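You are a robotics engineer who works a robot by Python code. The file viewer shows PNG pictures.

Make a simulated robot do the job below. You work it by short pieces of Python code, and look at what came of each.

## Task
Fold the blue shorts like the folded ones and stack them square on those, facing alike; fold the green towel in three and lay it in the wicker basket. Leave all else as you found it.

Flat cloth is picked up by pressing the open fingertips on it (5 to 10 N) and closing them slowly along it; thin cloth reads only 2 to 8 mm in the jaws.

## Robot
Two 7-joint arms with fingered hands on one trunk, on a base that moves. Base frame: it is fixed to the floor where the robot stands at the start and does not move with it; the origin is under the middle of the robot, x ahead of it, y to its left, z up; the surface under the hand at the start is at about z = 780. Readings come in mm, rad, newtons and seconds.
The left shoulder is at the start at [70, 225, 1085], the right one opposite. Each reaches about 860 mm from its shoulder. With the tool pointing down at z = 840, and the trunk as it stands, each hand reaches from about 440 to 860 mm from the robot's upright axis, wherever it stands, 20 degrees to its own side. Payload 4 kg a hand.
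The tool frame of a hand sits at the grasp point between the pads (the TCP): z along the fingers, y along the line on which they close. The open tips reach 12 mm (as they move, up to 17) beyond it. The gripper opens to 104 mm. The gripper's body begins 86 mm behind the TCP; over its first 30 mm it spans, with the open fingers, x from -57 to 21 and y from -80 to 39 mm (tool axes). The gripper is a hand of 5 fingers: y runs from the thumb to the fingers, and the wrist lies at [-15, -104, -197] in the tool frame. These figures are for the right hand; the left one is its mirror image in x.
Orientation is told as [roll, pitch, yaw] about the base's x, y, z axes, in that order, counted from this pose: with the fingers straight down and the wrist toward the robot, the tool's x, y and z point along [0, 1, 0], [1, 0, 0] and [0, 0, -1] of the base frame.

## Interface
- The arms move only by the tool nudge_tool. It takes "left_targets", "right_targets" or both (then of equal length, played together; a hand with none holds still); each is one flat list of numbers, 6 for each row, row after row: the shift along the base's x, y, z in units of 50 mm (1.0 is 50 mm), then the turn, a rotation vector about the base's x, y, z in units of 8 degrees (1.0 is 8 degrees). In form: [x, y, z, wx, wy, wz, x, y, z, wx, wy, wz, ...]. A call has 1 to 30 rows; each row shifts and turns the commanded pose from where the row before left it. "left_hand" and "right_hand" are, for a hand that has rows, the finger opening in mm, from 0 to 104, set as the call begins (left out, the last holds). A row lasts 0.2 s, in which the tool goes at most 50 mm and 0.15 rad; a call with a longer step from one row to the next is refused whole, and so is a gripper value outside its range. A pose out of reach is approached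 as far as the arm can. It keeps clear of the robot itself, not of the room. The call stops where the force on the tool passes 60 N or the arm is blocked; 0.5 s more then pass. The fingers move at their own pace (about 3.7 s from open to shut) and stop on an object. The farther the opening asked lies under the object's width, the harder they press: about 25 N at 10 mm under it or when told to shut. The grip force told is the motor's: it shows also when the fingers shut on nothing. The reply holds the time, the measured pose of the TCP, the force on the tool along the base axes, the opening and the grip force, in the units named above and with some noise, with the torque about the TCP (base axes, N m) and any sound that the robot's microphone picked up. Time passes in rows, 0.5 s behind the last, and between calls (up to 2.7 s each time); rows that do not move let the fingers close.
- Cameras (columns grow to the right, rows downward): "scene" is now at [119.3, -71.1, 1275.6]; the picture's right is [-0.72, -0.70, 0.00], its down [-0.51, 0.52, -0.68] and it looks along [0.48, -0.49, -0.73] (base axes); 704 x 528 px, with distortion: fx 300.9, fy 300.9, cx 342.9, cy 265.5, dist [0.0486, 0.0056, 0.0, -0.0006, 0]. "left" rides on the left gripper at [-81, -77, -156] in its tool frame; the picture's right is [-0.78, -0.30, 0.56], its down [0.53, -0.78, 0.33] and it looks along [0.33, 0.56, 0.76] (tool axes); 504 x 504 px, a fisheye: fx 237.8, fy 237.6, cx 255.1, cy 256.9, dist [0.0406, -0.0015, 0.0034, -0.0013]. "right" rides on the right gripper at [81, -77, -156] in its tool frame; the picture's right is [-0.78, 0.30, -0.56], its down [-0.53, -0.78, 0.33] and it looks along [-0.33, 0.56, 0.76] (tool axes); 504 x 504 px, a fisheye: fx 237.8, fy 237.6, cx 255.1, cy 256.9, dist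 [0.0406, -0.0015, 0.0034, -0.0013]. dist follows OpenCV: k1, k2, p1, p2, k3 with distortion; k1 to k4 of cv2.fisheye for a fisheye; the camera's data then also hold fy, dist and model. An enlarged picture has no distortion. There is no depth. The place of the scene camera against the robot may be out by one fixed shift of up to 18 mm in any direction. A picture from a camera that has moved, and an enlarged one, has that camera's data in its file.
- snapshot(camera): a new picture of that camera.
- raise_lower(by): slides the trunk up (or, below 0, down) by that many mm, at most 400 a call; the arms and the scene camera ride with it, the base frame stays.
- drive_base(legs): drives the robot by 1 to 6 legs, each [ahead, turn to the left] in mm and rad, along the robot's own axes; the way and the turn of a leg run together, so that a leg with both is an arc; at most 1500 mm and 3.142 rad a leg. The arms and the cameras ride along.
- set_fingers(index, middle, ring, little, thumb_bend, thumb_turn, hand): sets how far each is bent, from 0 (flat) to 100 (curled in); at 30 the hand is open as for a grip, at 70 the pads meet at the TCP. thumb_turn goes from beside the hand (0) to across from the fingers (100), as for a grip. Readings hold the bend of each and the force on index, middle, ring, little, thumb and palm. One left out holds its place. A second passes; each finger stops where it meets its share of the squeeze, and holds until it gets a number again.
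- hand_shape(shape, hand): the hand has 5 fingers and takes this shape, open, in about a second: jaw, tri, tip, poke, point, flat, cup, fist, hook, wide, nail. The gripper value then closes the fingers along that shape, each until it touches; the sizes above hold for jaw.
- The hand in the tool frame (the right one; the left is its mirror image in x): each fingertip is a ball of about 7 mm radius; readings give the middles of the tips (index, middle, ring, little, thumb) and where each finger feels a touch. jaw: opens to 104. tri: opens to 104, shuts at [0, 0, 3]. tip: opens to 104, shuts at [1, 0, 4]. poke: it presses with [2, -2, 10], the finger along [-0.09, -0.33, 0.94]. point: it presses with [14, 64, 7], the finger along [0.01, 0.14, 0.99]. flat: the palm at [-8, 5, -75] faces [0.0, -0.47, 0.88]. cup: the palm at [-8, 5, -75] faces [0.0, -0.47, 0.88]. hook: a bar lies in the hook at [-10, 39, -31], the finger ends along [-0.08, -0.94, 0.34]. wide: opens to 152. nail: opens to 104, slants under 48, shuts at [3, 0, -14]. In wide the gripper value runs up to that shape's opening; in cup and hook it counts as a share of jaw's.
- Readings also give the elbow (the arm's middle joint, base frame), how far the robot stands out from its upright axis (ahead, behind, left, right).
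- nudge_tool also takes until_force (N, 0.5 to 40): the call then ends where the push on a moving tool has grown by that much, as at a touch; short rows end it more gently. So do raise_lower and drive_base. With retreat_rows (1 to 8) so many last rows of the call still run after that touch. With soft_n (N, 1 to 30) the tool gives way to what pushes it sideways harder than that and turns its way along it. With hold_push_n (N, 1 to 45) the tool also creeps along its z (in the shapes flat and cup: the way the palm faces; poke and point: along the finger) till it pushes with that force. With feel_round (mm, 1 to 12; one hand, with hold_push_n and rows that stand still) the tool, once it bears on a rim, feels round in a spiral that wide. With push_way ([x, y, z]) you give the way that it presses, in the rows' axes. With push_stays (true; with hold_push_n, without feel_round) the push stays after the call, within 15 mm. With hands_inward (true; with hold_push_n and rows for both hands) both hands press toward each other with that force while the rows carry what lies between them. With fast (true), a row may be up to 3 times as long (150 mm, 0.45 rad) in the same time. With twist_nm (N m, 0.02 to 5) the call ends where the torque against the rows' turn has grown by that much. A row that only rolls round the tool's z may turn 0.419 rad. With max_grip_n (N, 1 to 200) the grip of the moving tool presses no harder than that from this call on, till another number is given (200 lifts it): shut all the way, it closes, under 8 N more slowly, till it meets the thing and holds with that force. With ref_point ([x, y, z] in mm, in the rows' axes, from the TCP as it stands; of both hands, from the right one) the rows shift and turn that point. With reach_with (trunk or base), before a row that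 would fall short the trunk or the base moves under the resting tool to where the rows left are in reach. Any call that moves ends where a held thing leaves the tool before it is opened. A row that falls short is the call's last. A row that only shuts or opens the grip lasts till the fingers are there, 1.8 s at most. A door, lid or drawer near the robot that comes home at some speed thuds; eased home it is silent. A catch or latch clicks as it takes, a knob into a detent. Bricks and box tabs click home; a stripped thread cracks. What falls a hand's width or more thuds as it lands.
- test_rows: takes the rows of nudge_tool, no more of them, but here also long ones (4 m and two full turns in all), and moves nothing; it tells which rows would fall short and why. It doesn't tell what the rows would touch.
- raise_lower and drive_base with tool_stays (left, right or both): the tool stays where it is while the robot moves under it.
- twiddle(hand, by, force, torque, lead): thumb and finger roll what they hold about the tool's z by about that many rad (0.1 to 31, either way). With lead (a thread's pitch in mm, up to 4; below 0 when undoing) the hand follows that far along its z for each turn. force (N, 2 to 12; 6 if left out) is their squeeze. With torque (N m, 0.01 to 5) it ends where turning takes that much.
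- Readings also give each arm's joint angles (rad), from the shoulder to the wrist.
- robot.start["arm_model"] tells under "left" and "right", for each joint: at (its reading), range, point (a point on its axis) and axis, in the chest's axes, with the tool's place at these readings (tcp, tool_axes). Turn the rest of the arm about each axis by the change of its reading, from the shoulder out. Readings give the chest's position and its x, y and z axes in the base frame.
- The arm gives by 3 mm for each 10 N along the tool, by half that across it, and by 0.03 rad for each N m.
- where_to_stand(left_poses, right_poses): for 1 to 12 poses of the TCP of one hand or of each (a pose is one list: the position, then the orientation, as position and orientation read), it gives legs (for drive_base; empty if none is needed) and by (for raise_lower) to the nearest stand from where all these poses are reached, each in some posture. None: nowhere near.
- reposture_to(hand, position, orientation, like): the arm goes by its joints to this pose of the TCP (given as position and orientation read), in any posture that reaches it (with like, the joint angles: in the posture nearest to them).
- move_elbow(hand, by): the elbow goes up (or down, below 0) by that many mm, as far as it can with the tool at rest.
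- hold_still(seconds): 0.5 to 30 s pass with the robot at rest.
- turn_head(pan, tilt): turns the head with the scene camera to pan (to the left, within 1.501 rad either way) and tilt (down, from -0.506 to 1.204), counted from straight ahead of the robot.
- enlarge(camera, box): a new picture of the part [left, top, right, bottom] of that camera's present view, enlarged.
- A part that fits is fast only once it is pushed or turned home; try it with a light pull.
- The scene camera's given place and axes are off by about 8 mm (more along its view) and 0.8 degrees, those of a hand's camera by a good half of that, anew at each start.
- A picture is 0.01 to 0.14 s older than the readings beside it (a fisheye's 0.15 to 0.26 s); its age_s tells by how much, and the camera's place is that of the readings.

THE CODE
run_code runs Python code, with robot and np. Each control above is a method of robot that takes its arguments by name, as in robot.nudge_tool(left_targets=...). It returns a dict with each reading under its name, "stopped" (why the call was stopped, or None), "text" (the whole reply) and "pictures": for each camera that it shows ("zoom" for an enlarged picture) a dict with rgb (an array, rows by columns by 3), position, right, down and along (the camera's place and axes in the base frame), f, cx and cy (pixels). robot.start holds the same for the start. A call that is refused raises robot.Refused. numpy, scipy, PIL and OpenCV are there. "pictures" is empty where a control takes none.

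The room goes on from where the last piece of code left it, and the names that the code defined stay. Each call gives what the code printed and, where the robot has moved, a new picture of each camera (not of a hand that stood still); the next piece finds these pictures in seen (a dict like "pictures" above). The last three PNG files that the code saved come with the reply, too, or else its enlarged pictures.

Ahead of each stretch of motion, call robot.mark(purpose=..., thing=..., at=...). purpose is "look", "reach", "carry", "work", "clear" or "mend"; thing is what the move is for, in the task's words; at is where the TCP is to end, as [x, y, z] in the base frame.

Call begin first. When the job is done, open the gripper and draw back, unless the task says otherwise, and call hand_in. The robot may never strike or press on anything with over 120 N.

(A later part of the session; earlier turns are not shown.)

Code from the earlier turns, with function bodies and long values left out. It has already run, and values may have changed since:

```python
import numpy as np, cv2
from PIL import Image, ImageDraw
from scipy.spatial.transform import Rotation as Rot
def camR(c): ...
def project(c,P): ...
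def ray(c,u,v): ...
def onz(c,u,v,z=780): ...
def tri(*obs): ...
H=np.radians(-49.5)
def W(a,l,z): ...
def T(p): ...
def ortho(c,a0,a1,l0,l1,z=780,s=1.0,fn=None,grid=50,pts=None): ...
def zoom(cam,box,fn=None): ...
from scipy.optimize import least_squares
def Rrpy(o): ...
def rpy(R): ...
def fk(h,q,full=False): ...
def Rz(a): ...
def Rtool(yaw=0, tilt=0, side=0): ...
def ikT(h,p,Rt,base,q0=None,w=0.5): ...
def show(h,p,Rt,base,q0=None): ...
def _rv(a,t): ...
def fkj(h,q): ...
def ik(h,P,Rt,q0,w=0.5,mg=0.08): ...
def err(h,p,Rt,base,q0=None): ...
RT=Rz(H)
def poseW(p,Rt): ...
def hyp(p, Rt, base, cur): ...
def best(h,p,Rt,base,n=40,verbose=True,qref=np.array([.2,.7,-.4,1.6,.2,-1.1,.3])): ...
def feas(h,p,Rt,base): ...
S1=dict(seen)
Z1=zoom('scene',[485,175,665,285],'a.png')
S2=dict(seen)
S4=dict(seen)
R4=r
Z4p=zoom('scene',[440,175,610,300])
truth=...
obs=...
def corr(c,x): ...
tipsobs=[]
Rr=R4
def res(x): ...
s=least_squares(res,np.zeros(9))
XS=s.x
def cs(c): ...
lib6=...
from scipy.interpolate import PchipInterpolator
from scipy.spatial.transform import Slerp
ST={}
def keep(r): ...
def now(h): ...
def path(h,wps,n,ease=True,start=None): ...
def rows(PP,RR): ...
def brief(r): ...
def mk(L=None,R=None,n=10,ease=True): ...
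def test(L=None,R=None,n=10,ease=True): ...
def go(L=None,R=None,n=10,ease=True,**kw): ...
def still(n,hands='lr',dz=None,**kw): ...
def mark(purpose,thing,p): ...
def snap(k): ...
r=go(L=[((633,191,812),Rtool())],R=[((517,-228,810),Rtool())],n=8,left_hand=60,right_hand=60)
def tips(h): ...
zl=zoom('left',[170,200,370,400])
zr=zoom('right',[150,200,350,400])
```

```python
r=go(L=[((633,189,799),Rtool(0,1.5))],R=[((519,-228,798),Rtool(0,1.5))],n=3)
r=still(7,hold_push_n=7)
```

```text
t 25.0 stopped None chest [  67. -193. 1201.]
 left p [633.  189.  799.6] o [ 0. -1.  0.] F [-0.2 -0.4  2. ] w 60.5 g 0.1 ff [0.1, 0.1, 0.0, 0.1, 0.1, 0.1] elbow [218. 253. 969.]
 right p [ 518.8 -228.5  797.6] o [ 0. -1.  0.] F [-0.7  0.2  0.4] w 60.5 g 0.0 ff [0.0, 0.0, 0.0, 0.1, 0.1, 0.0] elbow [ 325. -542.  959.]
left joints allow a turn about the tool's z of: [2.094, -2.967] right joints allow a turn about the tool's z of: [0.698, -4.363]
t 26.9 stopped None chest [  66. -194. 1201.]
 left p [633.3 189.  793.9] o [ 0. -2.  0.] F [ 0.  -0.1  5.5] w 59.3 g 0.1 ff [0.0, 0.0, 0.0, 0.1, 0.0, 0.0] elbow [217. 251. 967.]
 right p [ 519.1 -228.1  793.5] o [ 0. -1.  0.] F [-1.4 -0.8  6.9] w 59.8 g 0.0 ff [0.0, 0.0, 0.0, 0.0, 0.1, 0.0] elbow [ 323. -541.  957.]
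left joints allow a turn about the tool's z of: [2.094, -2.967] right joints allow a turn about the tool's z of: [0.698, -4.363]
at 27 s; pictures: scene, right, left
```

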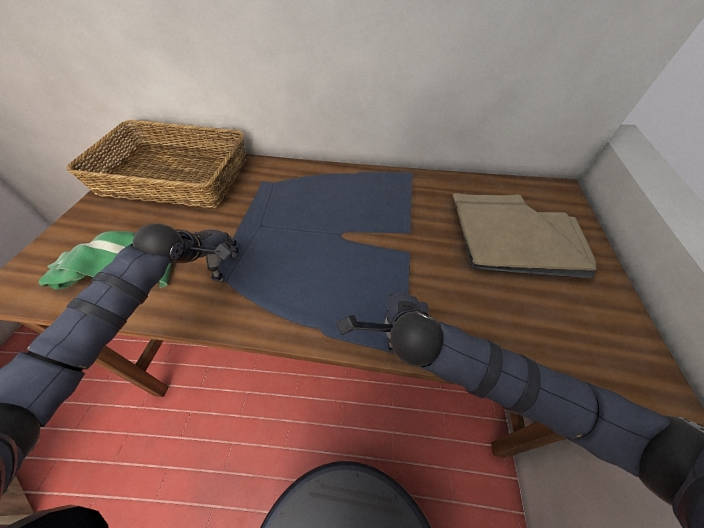

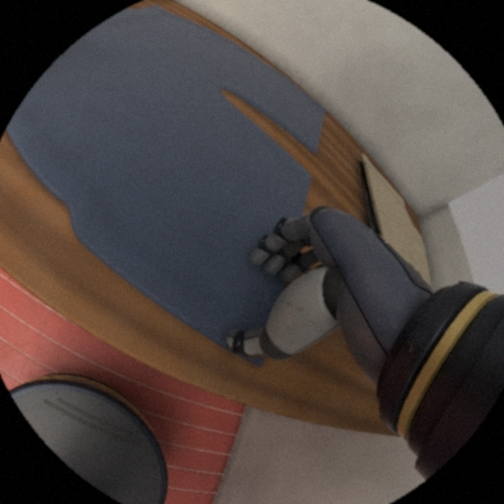

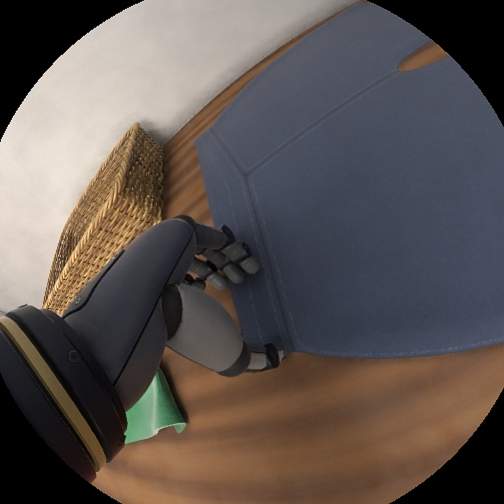

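```python
r=still(14,hold_push_n=7,left_hand=0,right_hand=0)
print(r['left_fingertips'],r['right_fingertips'])
zl=zoom('left',[170,200,370,400],'a.png'); zr=zoom('right',[150,200,350,400],'b.png')
```

```text
t 32.4 stopped None chest [  66. -194. 1201.]
 left p [633.5 187.4 795.3] o [ 0. -2.  0.] F [ 1.7 -2.4  7.1] w 0.0 g 25.5 ff [0.1, 0.0, 0.1, 0.1, 0.0, 0.0] elbow [216. 250. 967.]
 right p [ 518.9 -227.8  794.6] o [ 0. -2.  0.] F [-1.5  0.7  7.2] w 0.0 g 24.9 ff [0.0, 0.0, 0.0, 0.1, 0.0, 0.0] elbow [ 323. -541.  957.]
left joints allow a turn about the tool's z of: [2.094, -2.967] right joints allow a turn about the tool's z of: [0.698, -4.363]
[[-7.2, 2.6, 4.2], [10.1, 4.6, 4.9], [27.1, -0.4, 0.8], [43.7, 2.1, -12.0], [-0.8, -13.0, 3.7]] [[7.1, 1.8, 4.0], [-9.6, 1.4, 4.1], [-27.3, 0.0, 0.7], [-43.2, 2.0, -11.6], [0.1, -9.6, 2.4]]
at 33 s; pictures: scene, right, left, a.png, b.png
```

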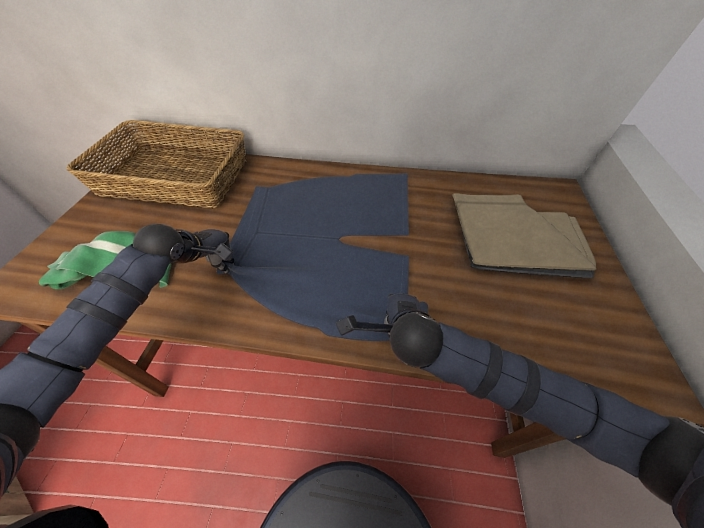

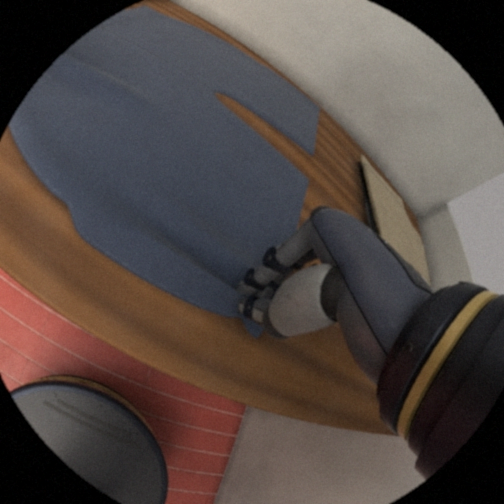

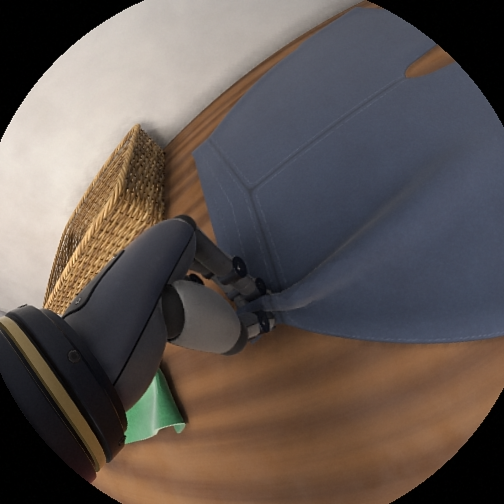

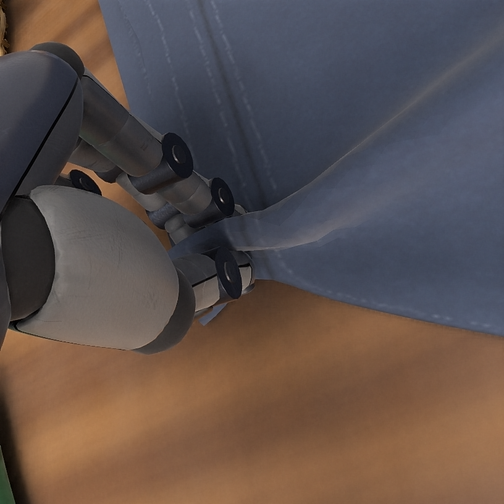

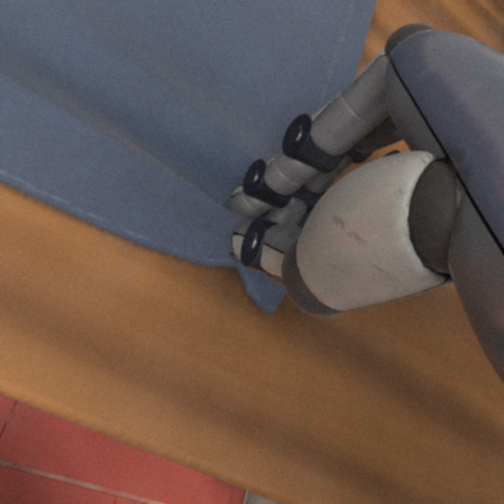

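```python
mark('work','blue shorts',(520,-228,1000))
r=go(L=[((618,188,845),Rtool(0,0))],R=[((515,-228,865),Rtool(0,0))],n=5)
zl=zoom('left',[170,200,370,400],'a.png'); zr=zoom('right',[150,200,350,400],'b.png')
ortho(cs(snap('scene')),420,1150,-330,300,z=783,s=1.2,fn='c.png')
```

```text
t 33.9 stopped None chest [  68. -193. 1201.]
 left p [618.  189.7 840.3] o [0. 0. 0.] F [ 1.5 -0.4 -0.2] w 0.0 g 25.2 ff [0.0, 0.0, 0.0, 0.0, 0.1, 0.0] elbow [216. 268. 984.]
 right p [ 514.9 -228.3  861. ] o [-1.  0. -0.] F [-1.4  0.4  0.8] w 0.0 g 25.1 ff [0.0, 0.1, 0.0, 0.1, 0.0, 0.1] elbow [ 347. -533.  973.]
left joints allow a turn about the tool's z of: [2.967, -3.491] right joints allow a turn about the tool's z of: [0.349, -4.363]
at 34 s; pictures: scene, right, left, a.png, b.png, c.png
```

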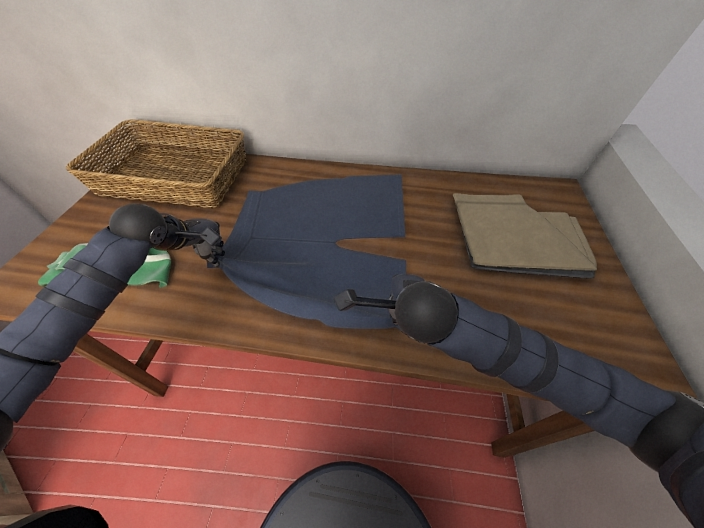

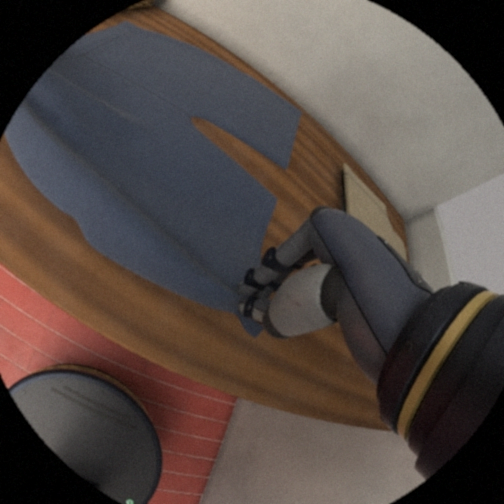

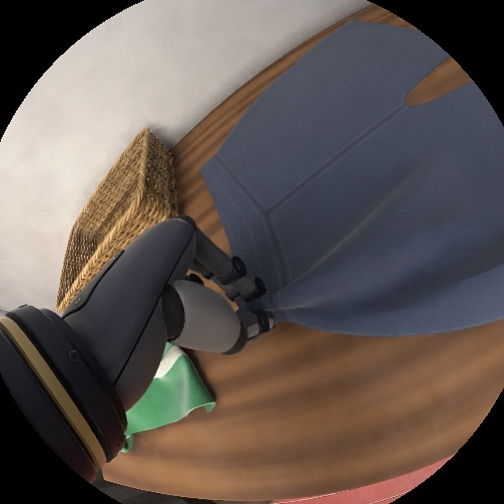

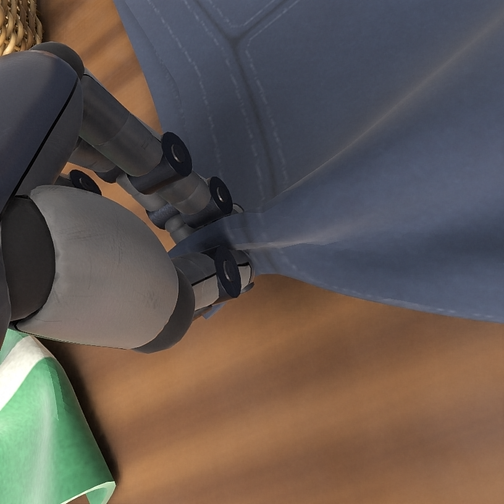

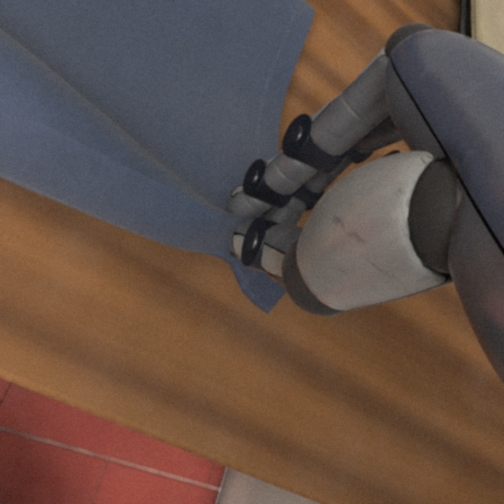

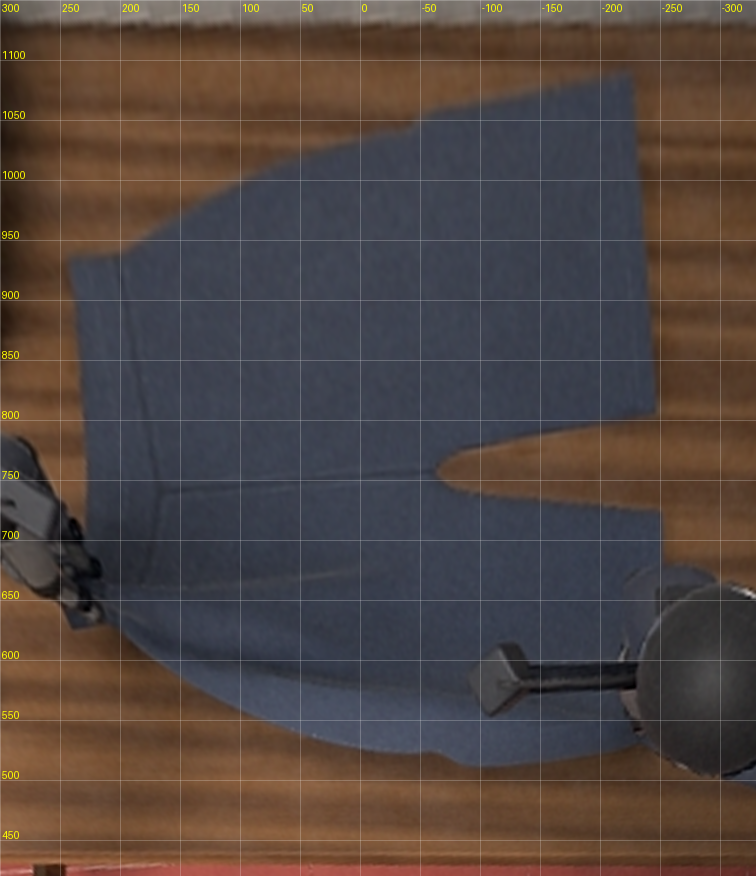

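```python
Lw=[((556,183,900),Rtool(0,0))]; Rw=[((508,-224,1020),Rtool(0,0))]
test(Lw,Rw,n=10)
```

```text
every row is in reach
left fingertips at the last pose, as now bent (base frame): [[497.0, -311.0, 896.0], [510.0, -300.0, 895.0], [520.0, -286.0, 899.0], [534.0, -278.0, 912.0], [491.0, -295.0, 896.0]]
right fingertips at the last pose, as now bent (base frame): [[166.0, -529.0, 1017.0], [155.0, -540.0, 1017.0], [139.0, -550.0, 1019.0], [128.0, -561.0, 1032.0], [153.0, -524.0, 1018.0]]
at 34 s; pictures: scene
```

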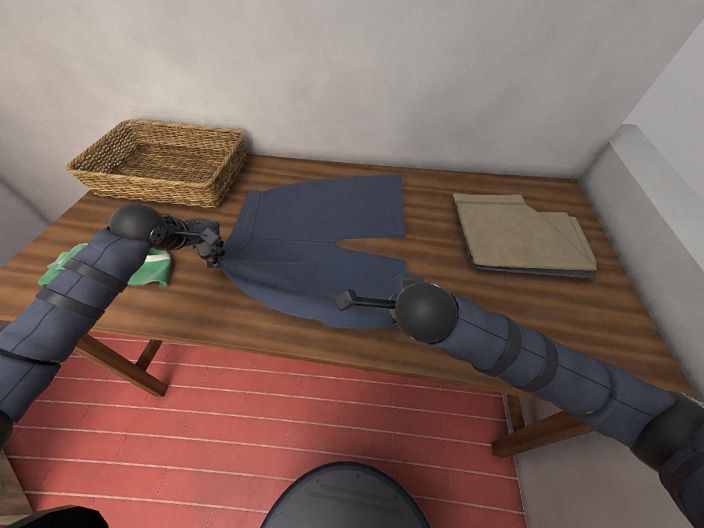

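```python
r=go(Lw,Rw,n=10)
ortho(cs(snap('scene')),420,1150,-330,300,z=783,s=1.2,fn='c.png')
ortho(snap('left'),420,1150,-330,300,z=783,s=1.2,fn='a.png')
ortho(snap('right'),420,1150,-330,300,z=783,s=1.2,fn='b.png')
```

```text
t 36.8 stopped None chest [  68. -193. 1201.]
 left p [556.4 182.  899.9] o [ 0.  0. -0.] F [-0.5 -1.2 -0.2] w 0.0 g 25.2 ff [0.0, 0.0, 0.0, 0.0, 0.1, 0.1] elbow [ 172.  300. 1012.]
 right p [ 507.9 -224.5 1020.2] o [ 0. -0. -0.] F [-2.6  0.1 -1. ] w 0.0 g 25.4 ff [0.0, 0.1, 0.0, 0.0, 0.0, 0.0] elbow [ 430. -521. 1088.]
left joints allow a turn about the tool's z of: [3.491, -1.047] right joints allow a turn about the tool's z of: [1.92, -4.363]
at 38 s; pictures: scene, right, left, c.png, a.png, b.png
```

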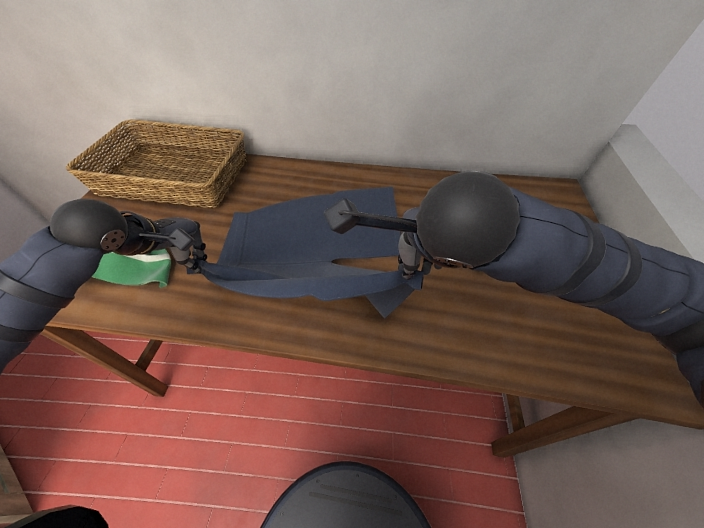

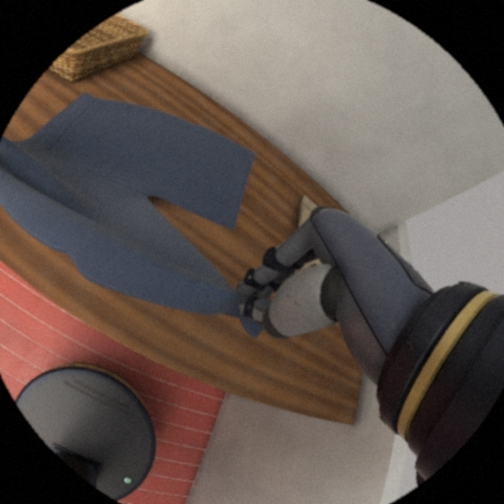

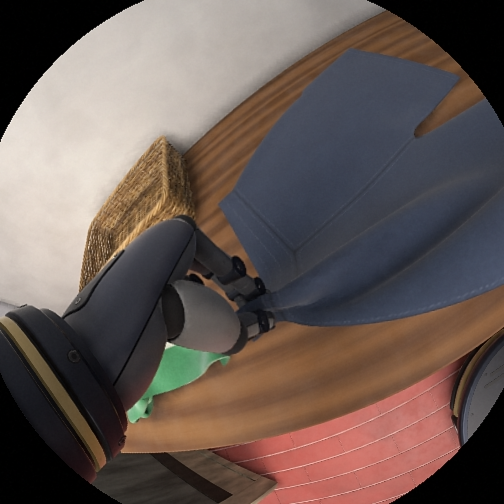

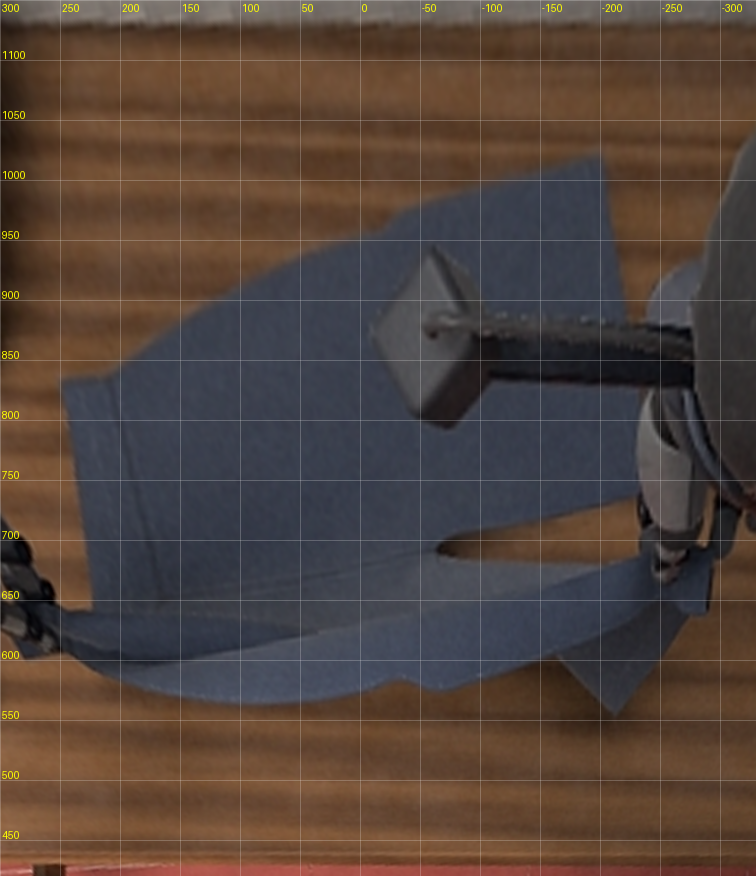

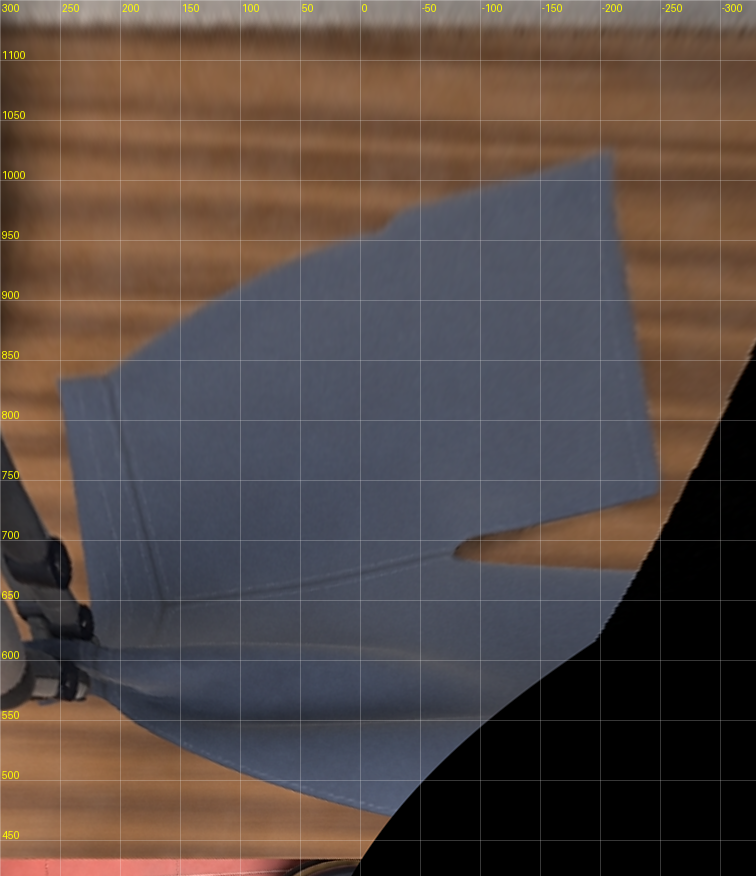

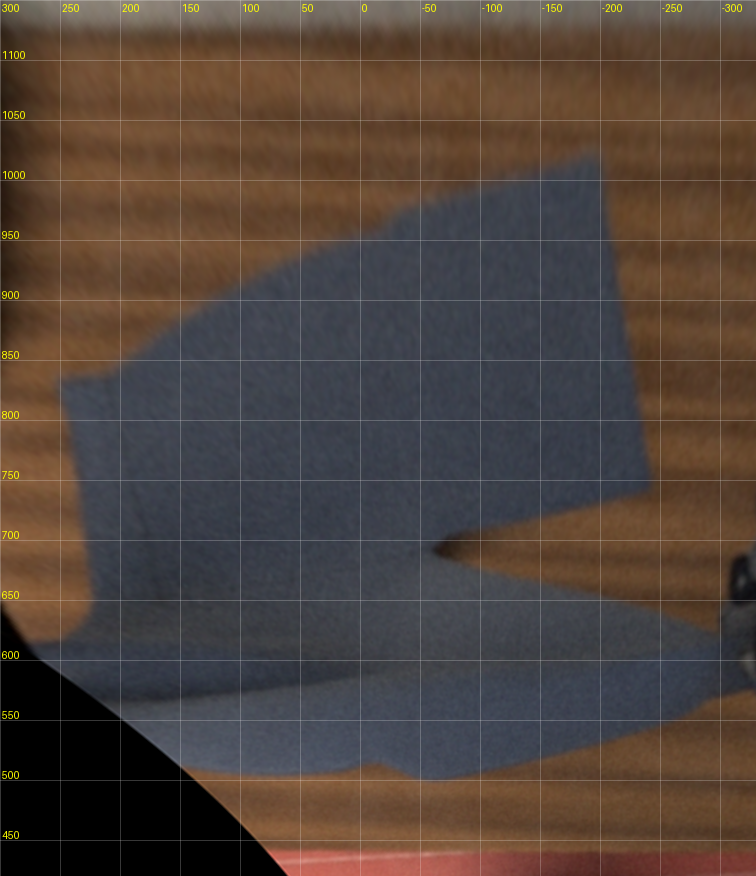

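```python
def feasL(h,p,Rt,base):
    for q0 in ([.8,0,-1,1.2,.3,-1.5,1.5],[1.2,-.2,-1.2,.9,.6,-1.7,2],[.2,.7,-.4,1.6,.2,-1.1,.3],[1,.5,0,.8,.9,-1.6,-1.2],[.8,-.2,-.6,1.2,-.3,-1.7,1.8]):
        if err(h,p,Rt,base,np.array(q0))<2: return True
    return False
for a in (230,260):
  for l in (-190,-240,-290):
    print(a,l,[(hd,int(feasL('right',(905,-14,795),Rtool(98,0),(a,l,hd,1130))),int(feasL('right',(905,-14,795),Rtool(98,0,-12),(a,l,hd,1130))),int(feasL('left',(718,-42,795),Rtool(98),(a,l,hd,1130))),int(feasL('left',(718,-42,795),Rtool(83),(a,l,hd,1130)))) for hd in (10,20,30,40,50)])
print(Rtool(98,0,-12)[:,2])
```

```text
230 -190 [(10, 0, 1, 1, 1), (20, 1, 1, 1, 1), (30, 1, 1, 0, 1), (40, 1, 1, 0, 0), (50, 1, 1, 0, 0)]
230 -240 [(10, 0, 0, 1, 1), (20, 0, 1, 1, 1), (30, 1, 1, 1, 1), (40, 1, 1, 0, 0), (50, 1, 1, 0, 0)]
230 -290 [(10, 0, 0, 1, 1), (20, 0, 0, 1, 1), (30, 0, 1, 1, 1), (40, 1, 1, 0, 1), (50, 1, 1, 0, 0)]
260 -190 [(10, 0, 1, 0, 1), (20, 1, 1, 1, 1), (30, 1, 1, 1, 1), (40, 1, 1, 0, 0), (50, 1, 1, 0, 0)]
260 -240 [(10, 0, 1, 1, 1), (20, 1, 1, 1, 1), (30, 1, 1, 1, 1), (40, 1, 1, 0, 1), (50, 1, 1, 0, 0)]
260 -290 [(10, 0, 0, 1, 1), (20, 0, 1, 1, 1), (30, 1, 1, 1, 1), (40, 1, 1, 1, 1), (50, 1, 1, 0, 0)]
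[ 0.21  0.03 -0.98]
at 38 s; pictures: none, as the robot has not moved
```

```python
c=snap('right'); ch=T(ST['r']['chest position'])
I=Image.fromarray(c['rgb']).resize((1008,1008)); d=ImageDraw.Draw(I)
for rad,col in ((0,'red'),(100,'yellow'),(170,'cyan'),(270,'lime')):
    for z in (250,500,780):
        for an in range(0,360,10):
            if rad==270 and z>250: continue
            u,v=project(c,W(ch[0]+rad*np.cos(np.radians(an)),ch[1]+rad*np.sin(np.radians(an)),z))*2
            d.ellipse([u-2,v-2,u+2,v+2],fill=col)
I.save('a.png')
```

```text
at 38 s; pictures: a.png
```

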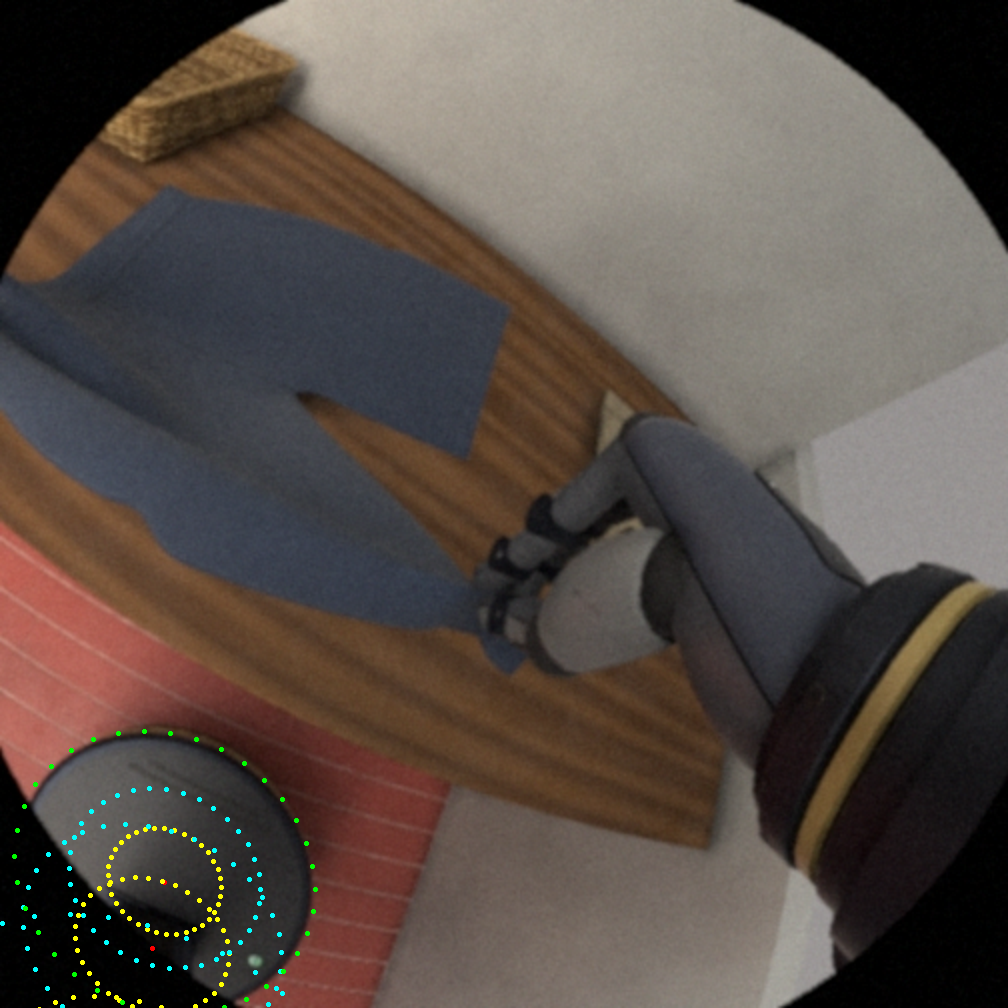

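```python
mark('work','blue shorts',(958,-180,808))
r=go(L=[((668,200,893),Rtool(5,0))],R=[((640,-212,1012),Rtool(3,0)),((755,-196,985),Rtool(6,0))],n=12)
if r['stopped'] is None:
    r=keep(robot.drive_base(legs=[[185,0],[0,float(np.radians(19))]],tool_stays='both')); brief(r)
ortho(cs(snap('scene')),420,1150,-330,300,z=783,s=1.2,fn='c.png')
```

```text
t 42.0 stopped None chest [  67. -193. 1200.]
 left p [667.  200.7 893.6] o [-0. -0.  5.] F [ 1.2 -1.  -0.9] w 0.0 g 25.0 ff [0.0, 0.1, 0.1, 0.1, 0.0, 0.0] elbow [268. 259. 999.]
 right p [ 755.3 -195.8  985.1] o [ 0. -0.  6.] F [-2.1  1.4  0.6] w 0.0 g 24.7 ff [0.0, 0.0, 0.0, 0.1, 0.0, 0.0] elbow [ 457. -459. 1134.]
left joints allow a turn about the tool's z of: [1.92, -2.618] right joints allow a turn about the tool's z of: [1.047, -1.396]
t 49.8 stopped None chest [ 253. -194. 1201.]
 left p [667.6 200.4 893.4] o [0. 0. 5.] F [-0.8 -0.3  0.8] w 0.0 g 24.8 ff [0.0, 0.0, 0.1, 0.1, 0.0, 0.0] elbow [284. 278. 974.]
 right p [ 755.5 -196.4  984.8] o [ 0. -0.  6.] F [-1.1  3.8  0.7] w 0.0 g 24.6 ff [0.0, 0.1, 0.1, 0.0, 0.0, 0.0] elbow [ 678. -524. 1112.]
at 51 s; pictures: scene, right, left, c.png
```

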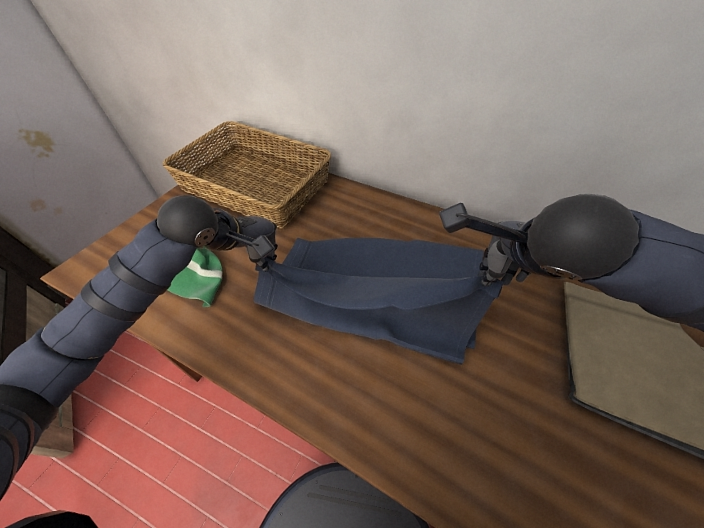

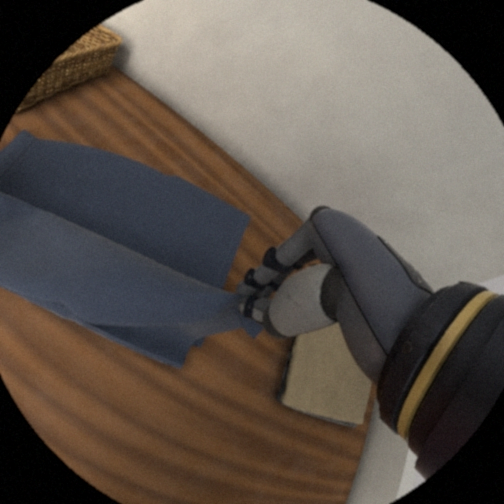

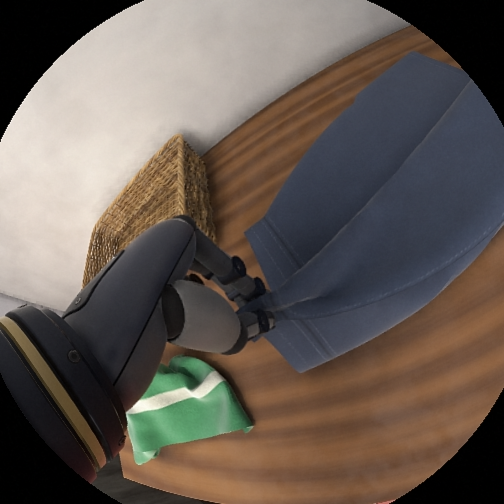

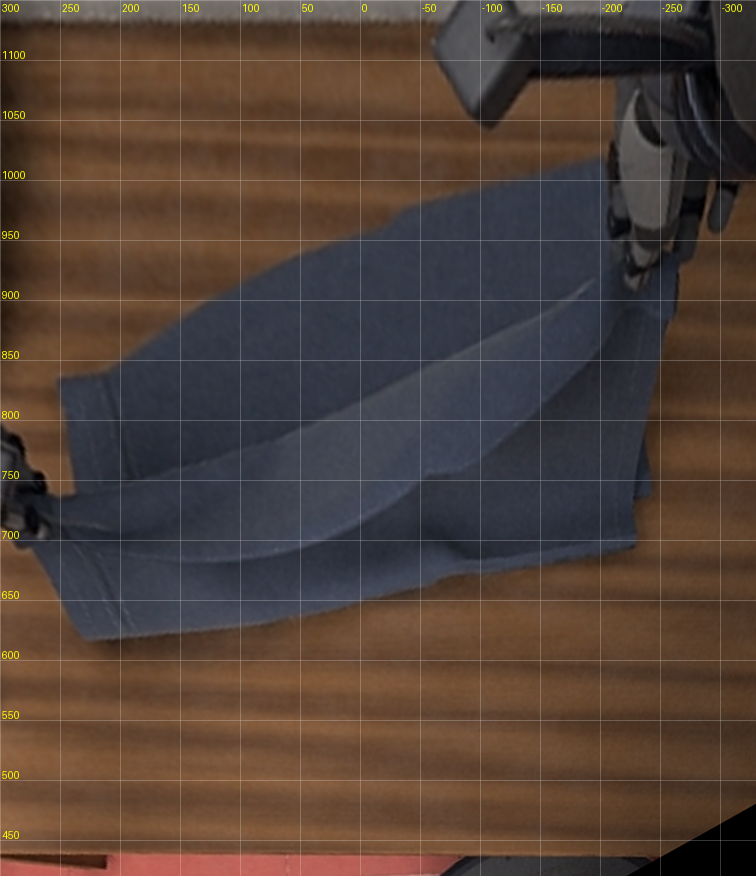

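```python
Lw=[((715,205,872),Rtool(7,-4),1),((745,208,838),Rtool(8,-8),2),((757,209,812),Rtool(8,-10),2.7)]
Rw=[((858,-188,942),Rtool(7,-4),1),((928,-182,865),Rtool(8,-8),2),((955,-180,812),Rtool(8,-10),2.7)]
print(robot.test_rows(**mk(Lw,Rw,13))['text'].split('\n')[0])
r=go(Lw,Rw,n=13)
ortho(cs(snap('scene')),520,1100,-330,330,z=788,s=1.4,fn='c.png')
zoom('scene',[220,170,560,425],'a.png')
```

```text
every row is in reach
t 53.5 stopped None chest [ 254. -194. 1201.]
 left p [758.1 208.3 812.3] o [ 0. 10.  8.] F [ 3.5 -0.9  0.8] w 0.0 g 25.0 ff [0.0, 0.0, 0.0, 0.1, 0.0, 0.0] elbow [382. 235. 969.]
 right p [ 955.1 -180.2  811.8] o [-0. 10.  8.] F [-4.  -0.9  0.4] w 0.0 g 24.9 ff [0.1, 0.0, 0.1, 0.0, 0.0, 0.0] elbow [ 688. -438. 1065.]
left joints allow a turn about the tool's z of: [1.396, -2.094] right joints allow a turn about the tool's z of: [1.222, -1.222]
at 54 s; pictures: scene, right, left, c.png, a.png
```

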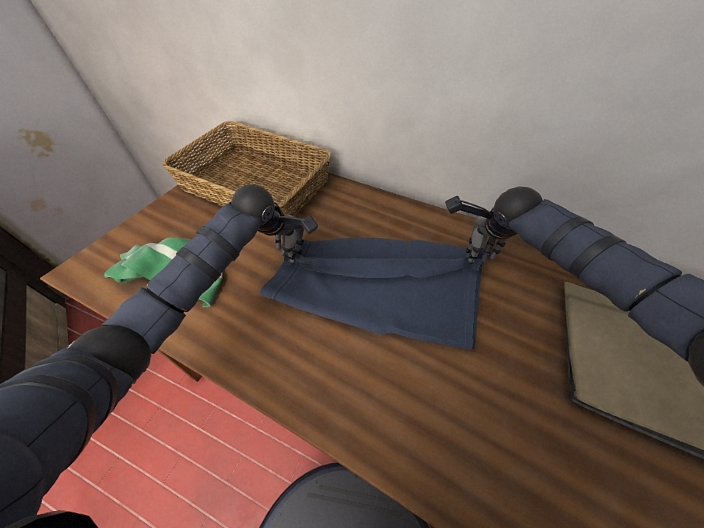

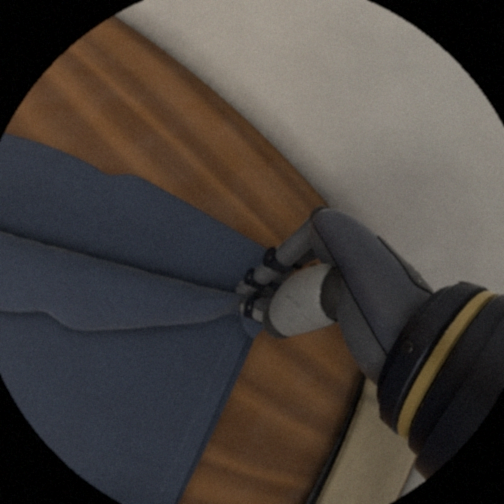

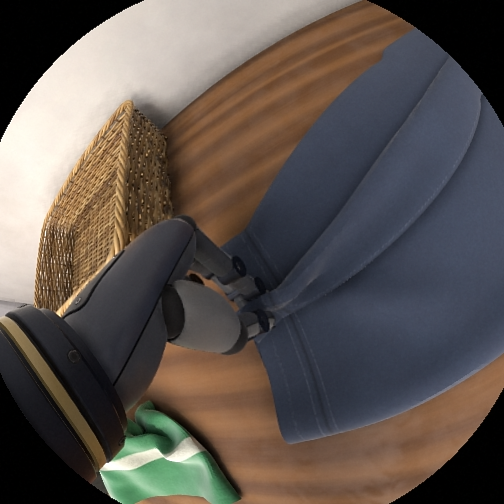

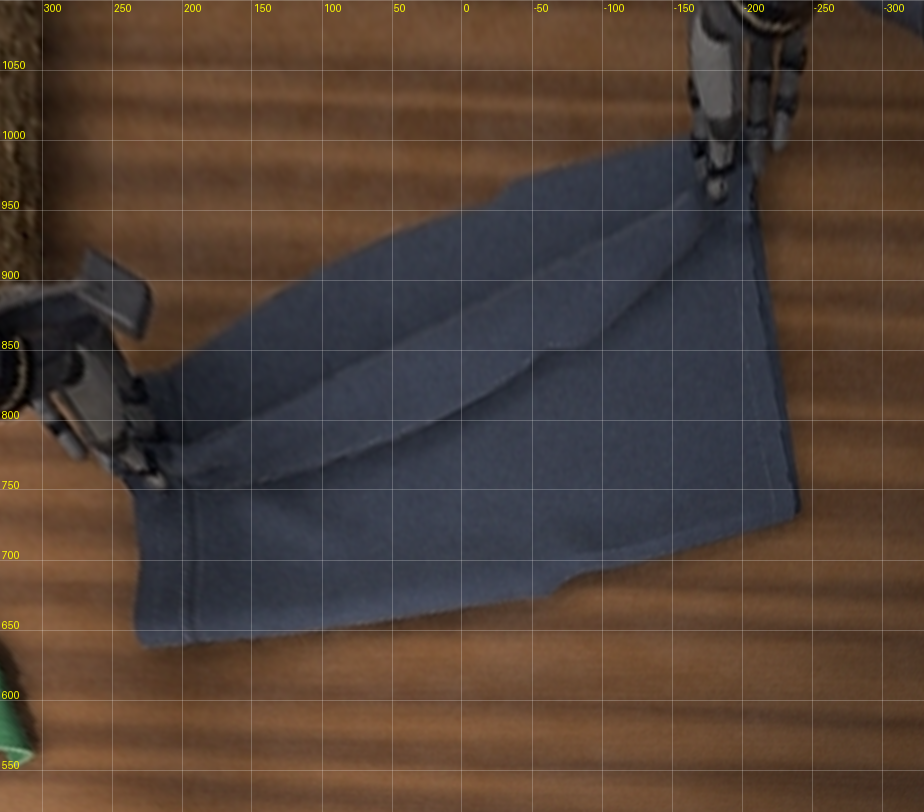

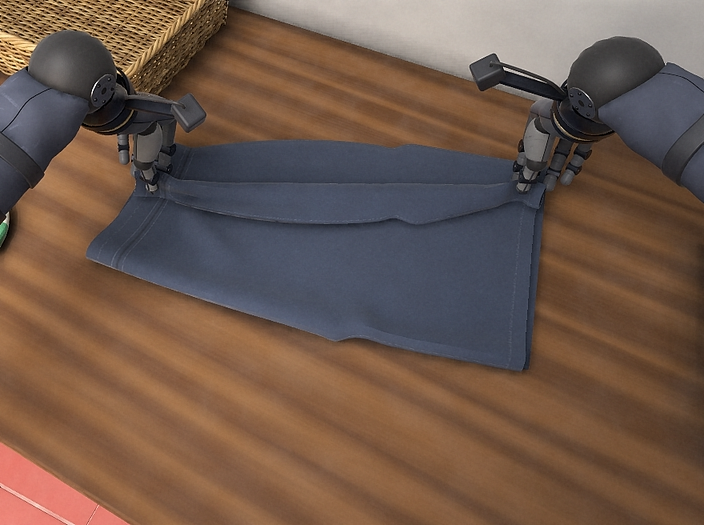

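```python
mark('clear','blue shorts',(975,-180,815))
r=go(L=[((759,204,811),Rtool(8,-10),1),((778,207,812),Rtool(8,-10),3)],R=[((956,-184,811),Rtool(8,-10),1),((975,-181,812),Rtool(8,-10),3)],n=9,ease=False,left_hand=56,right_hand=56)
ortho(cs(snap('scene')),520,1100,-330,330,z=788,s=1.4,fn='c.png')
zoom('scene',[220,170,560,425],'a.png')
```

```text
t 55.8 stopped None chest [ 254. -194. 1201.]
 left p [776.9 206.8 811.9] o [-0. 10.  8.] F [ 1.   1.1 -0.2] w 55.9 g 0.1 ff [0.0, 0.1, 0.0, 0.1, 0.1, 0.0] elbow [401. 228. 976.]
 right p [ 974.9 -181.8  811.9] o [-0. 10.  8.] F [-2.4 -0.3 -1.4] w 57.0 g 0.0 ff [0.0, 0.0, 0.1, 0.0, 0.0, 0.0] elbow [ 692. -426. 1070.]
left joints allow a turn about the tool's z of: [1.222, -1.92] right joints allow a turn about the tool's z of: [1.047, -1.047]
at 56 s; pictures: scene, right, left, c.png, a.png
```

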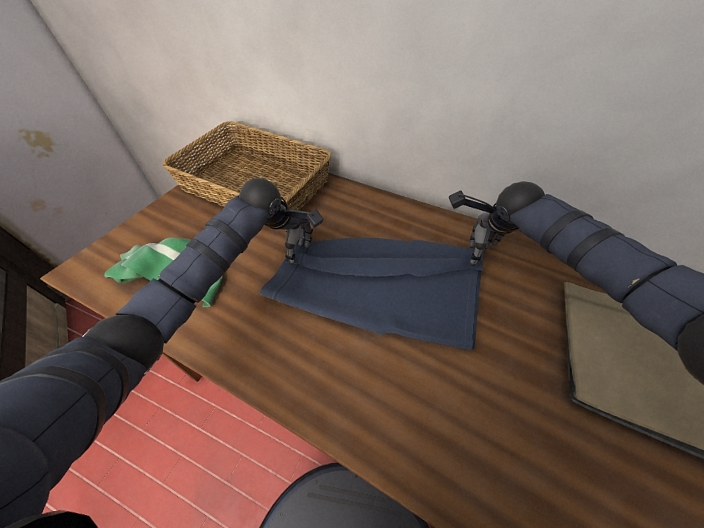

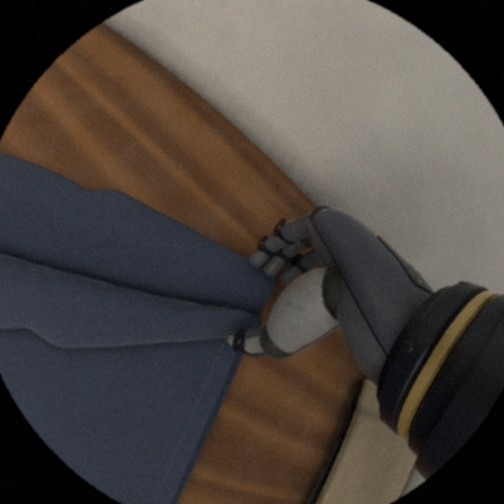

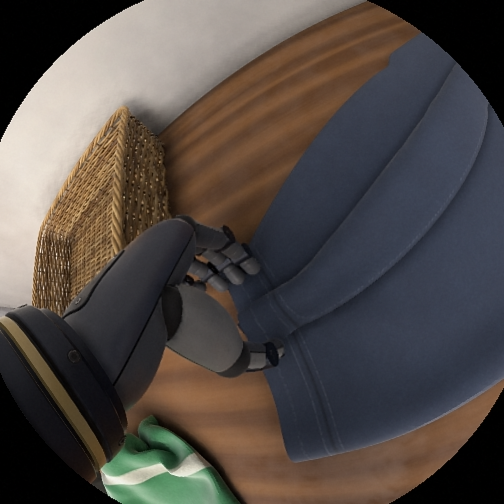

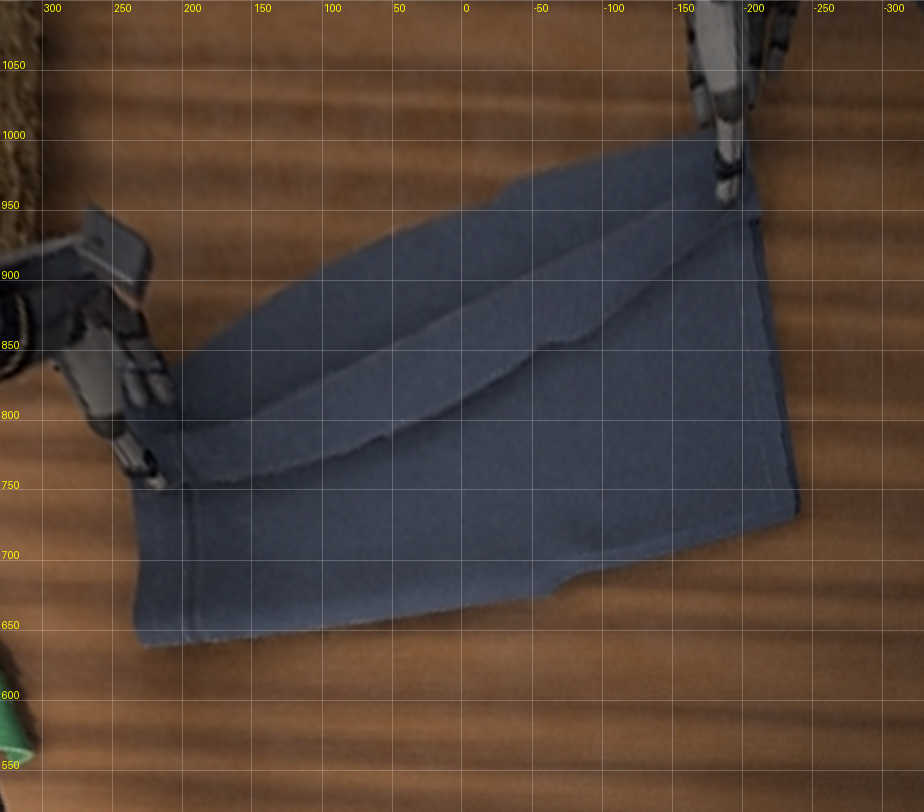

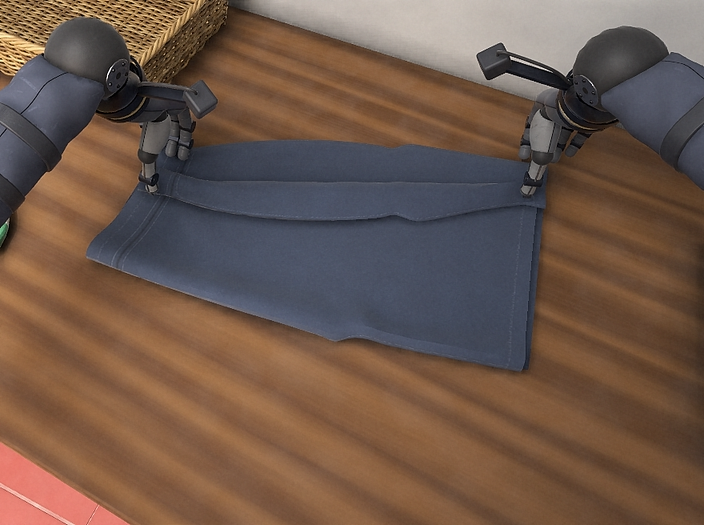

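```python
zl=zoom('left',[200,230,420,470],'a.png'); zr=zoom('right',[60,230,300,470],'b.png'); zs=zoom('scene',[250,225,350,320],'c.png')
print(tips('left').round(1),tips('right').round(1))
```

```text
[[811.6 205.5 801.6]
 [809.  222.9 801.4]
 [807.3 238.5 804.6]
 [809.5 254.9 816.6]
 [741.1 202.3 815. ]] [[1007.6 -172.   802.4]
 [1010.1 -188.4  801.7]
 [1012.4 -204.6  806.4]
 [1019.1 -218.6  817.9]
 [ 937.8 -187.5  815.4]]
at 56 s; pictures: a.png, b.png, c.png
```

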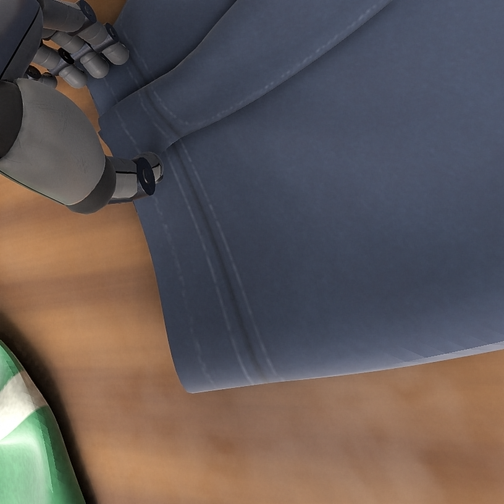

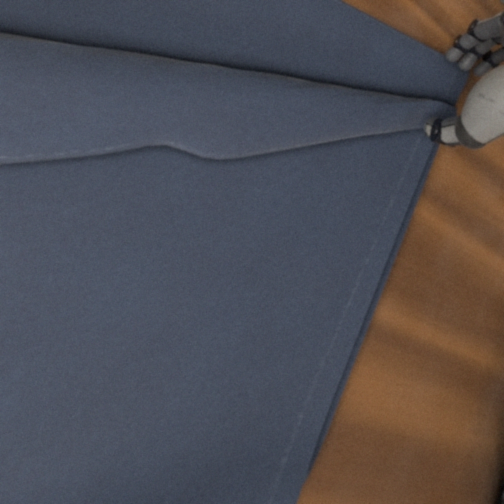

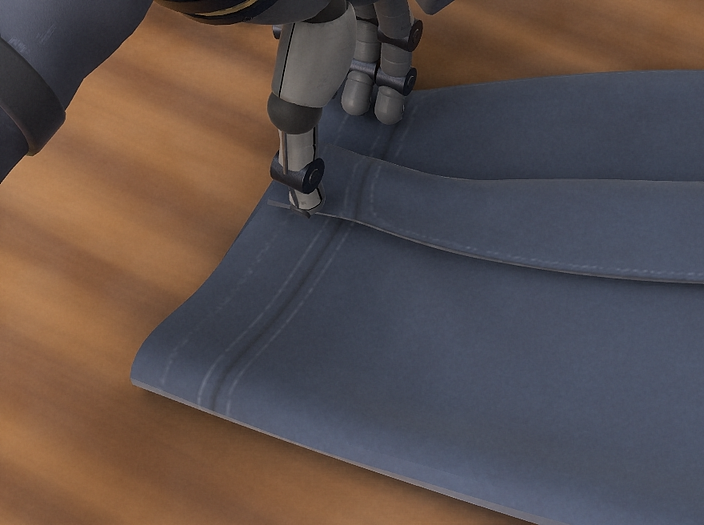

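```python
zs2=zoom('scene',[370,240,490,355],'a.png')
p,e=tri((zl,181,137),(cs(zs),358,221)); print('cuff seam',T(p),e)
p,e=tri((zl,190,392),(cs(zs),131,383)); print('fold corner',T(p),e)
for z in (785,790,795,800): print(z,T(onz(zr,165,146,z)),T(onz(zr,215,158,z)))
ortho(zr,700,1050,-260,50,z=790,s=2.5,fn='b.png'); ortho(cs(zs2),700,1050,-260,50,z=790,s=2.5,fn='c.png')
```

```text
cuff seam [745.49 180.87 804.14] [1.4, 1.4]
fold corner [632.88 221.21 799.67] [2.1, 2.1]
785 [849.78 -56.81 785.  ] [854.62 -79.89 785.  ]
790 [851.42 -58.11 790.  ] [856.14 -80.6  790.  ]
795 [853.06 -59.41 795.  ] [857.66 -81.3  795.  ]
800 [854.7  -60.71 800.  ] [859.17 -82.   800.  ]
at 56 s; pictures: a.png, b.png, c.png
```

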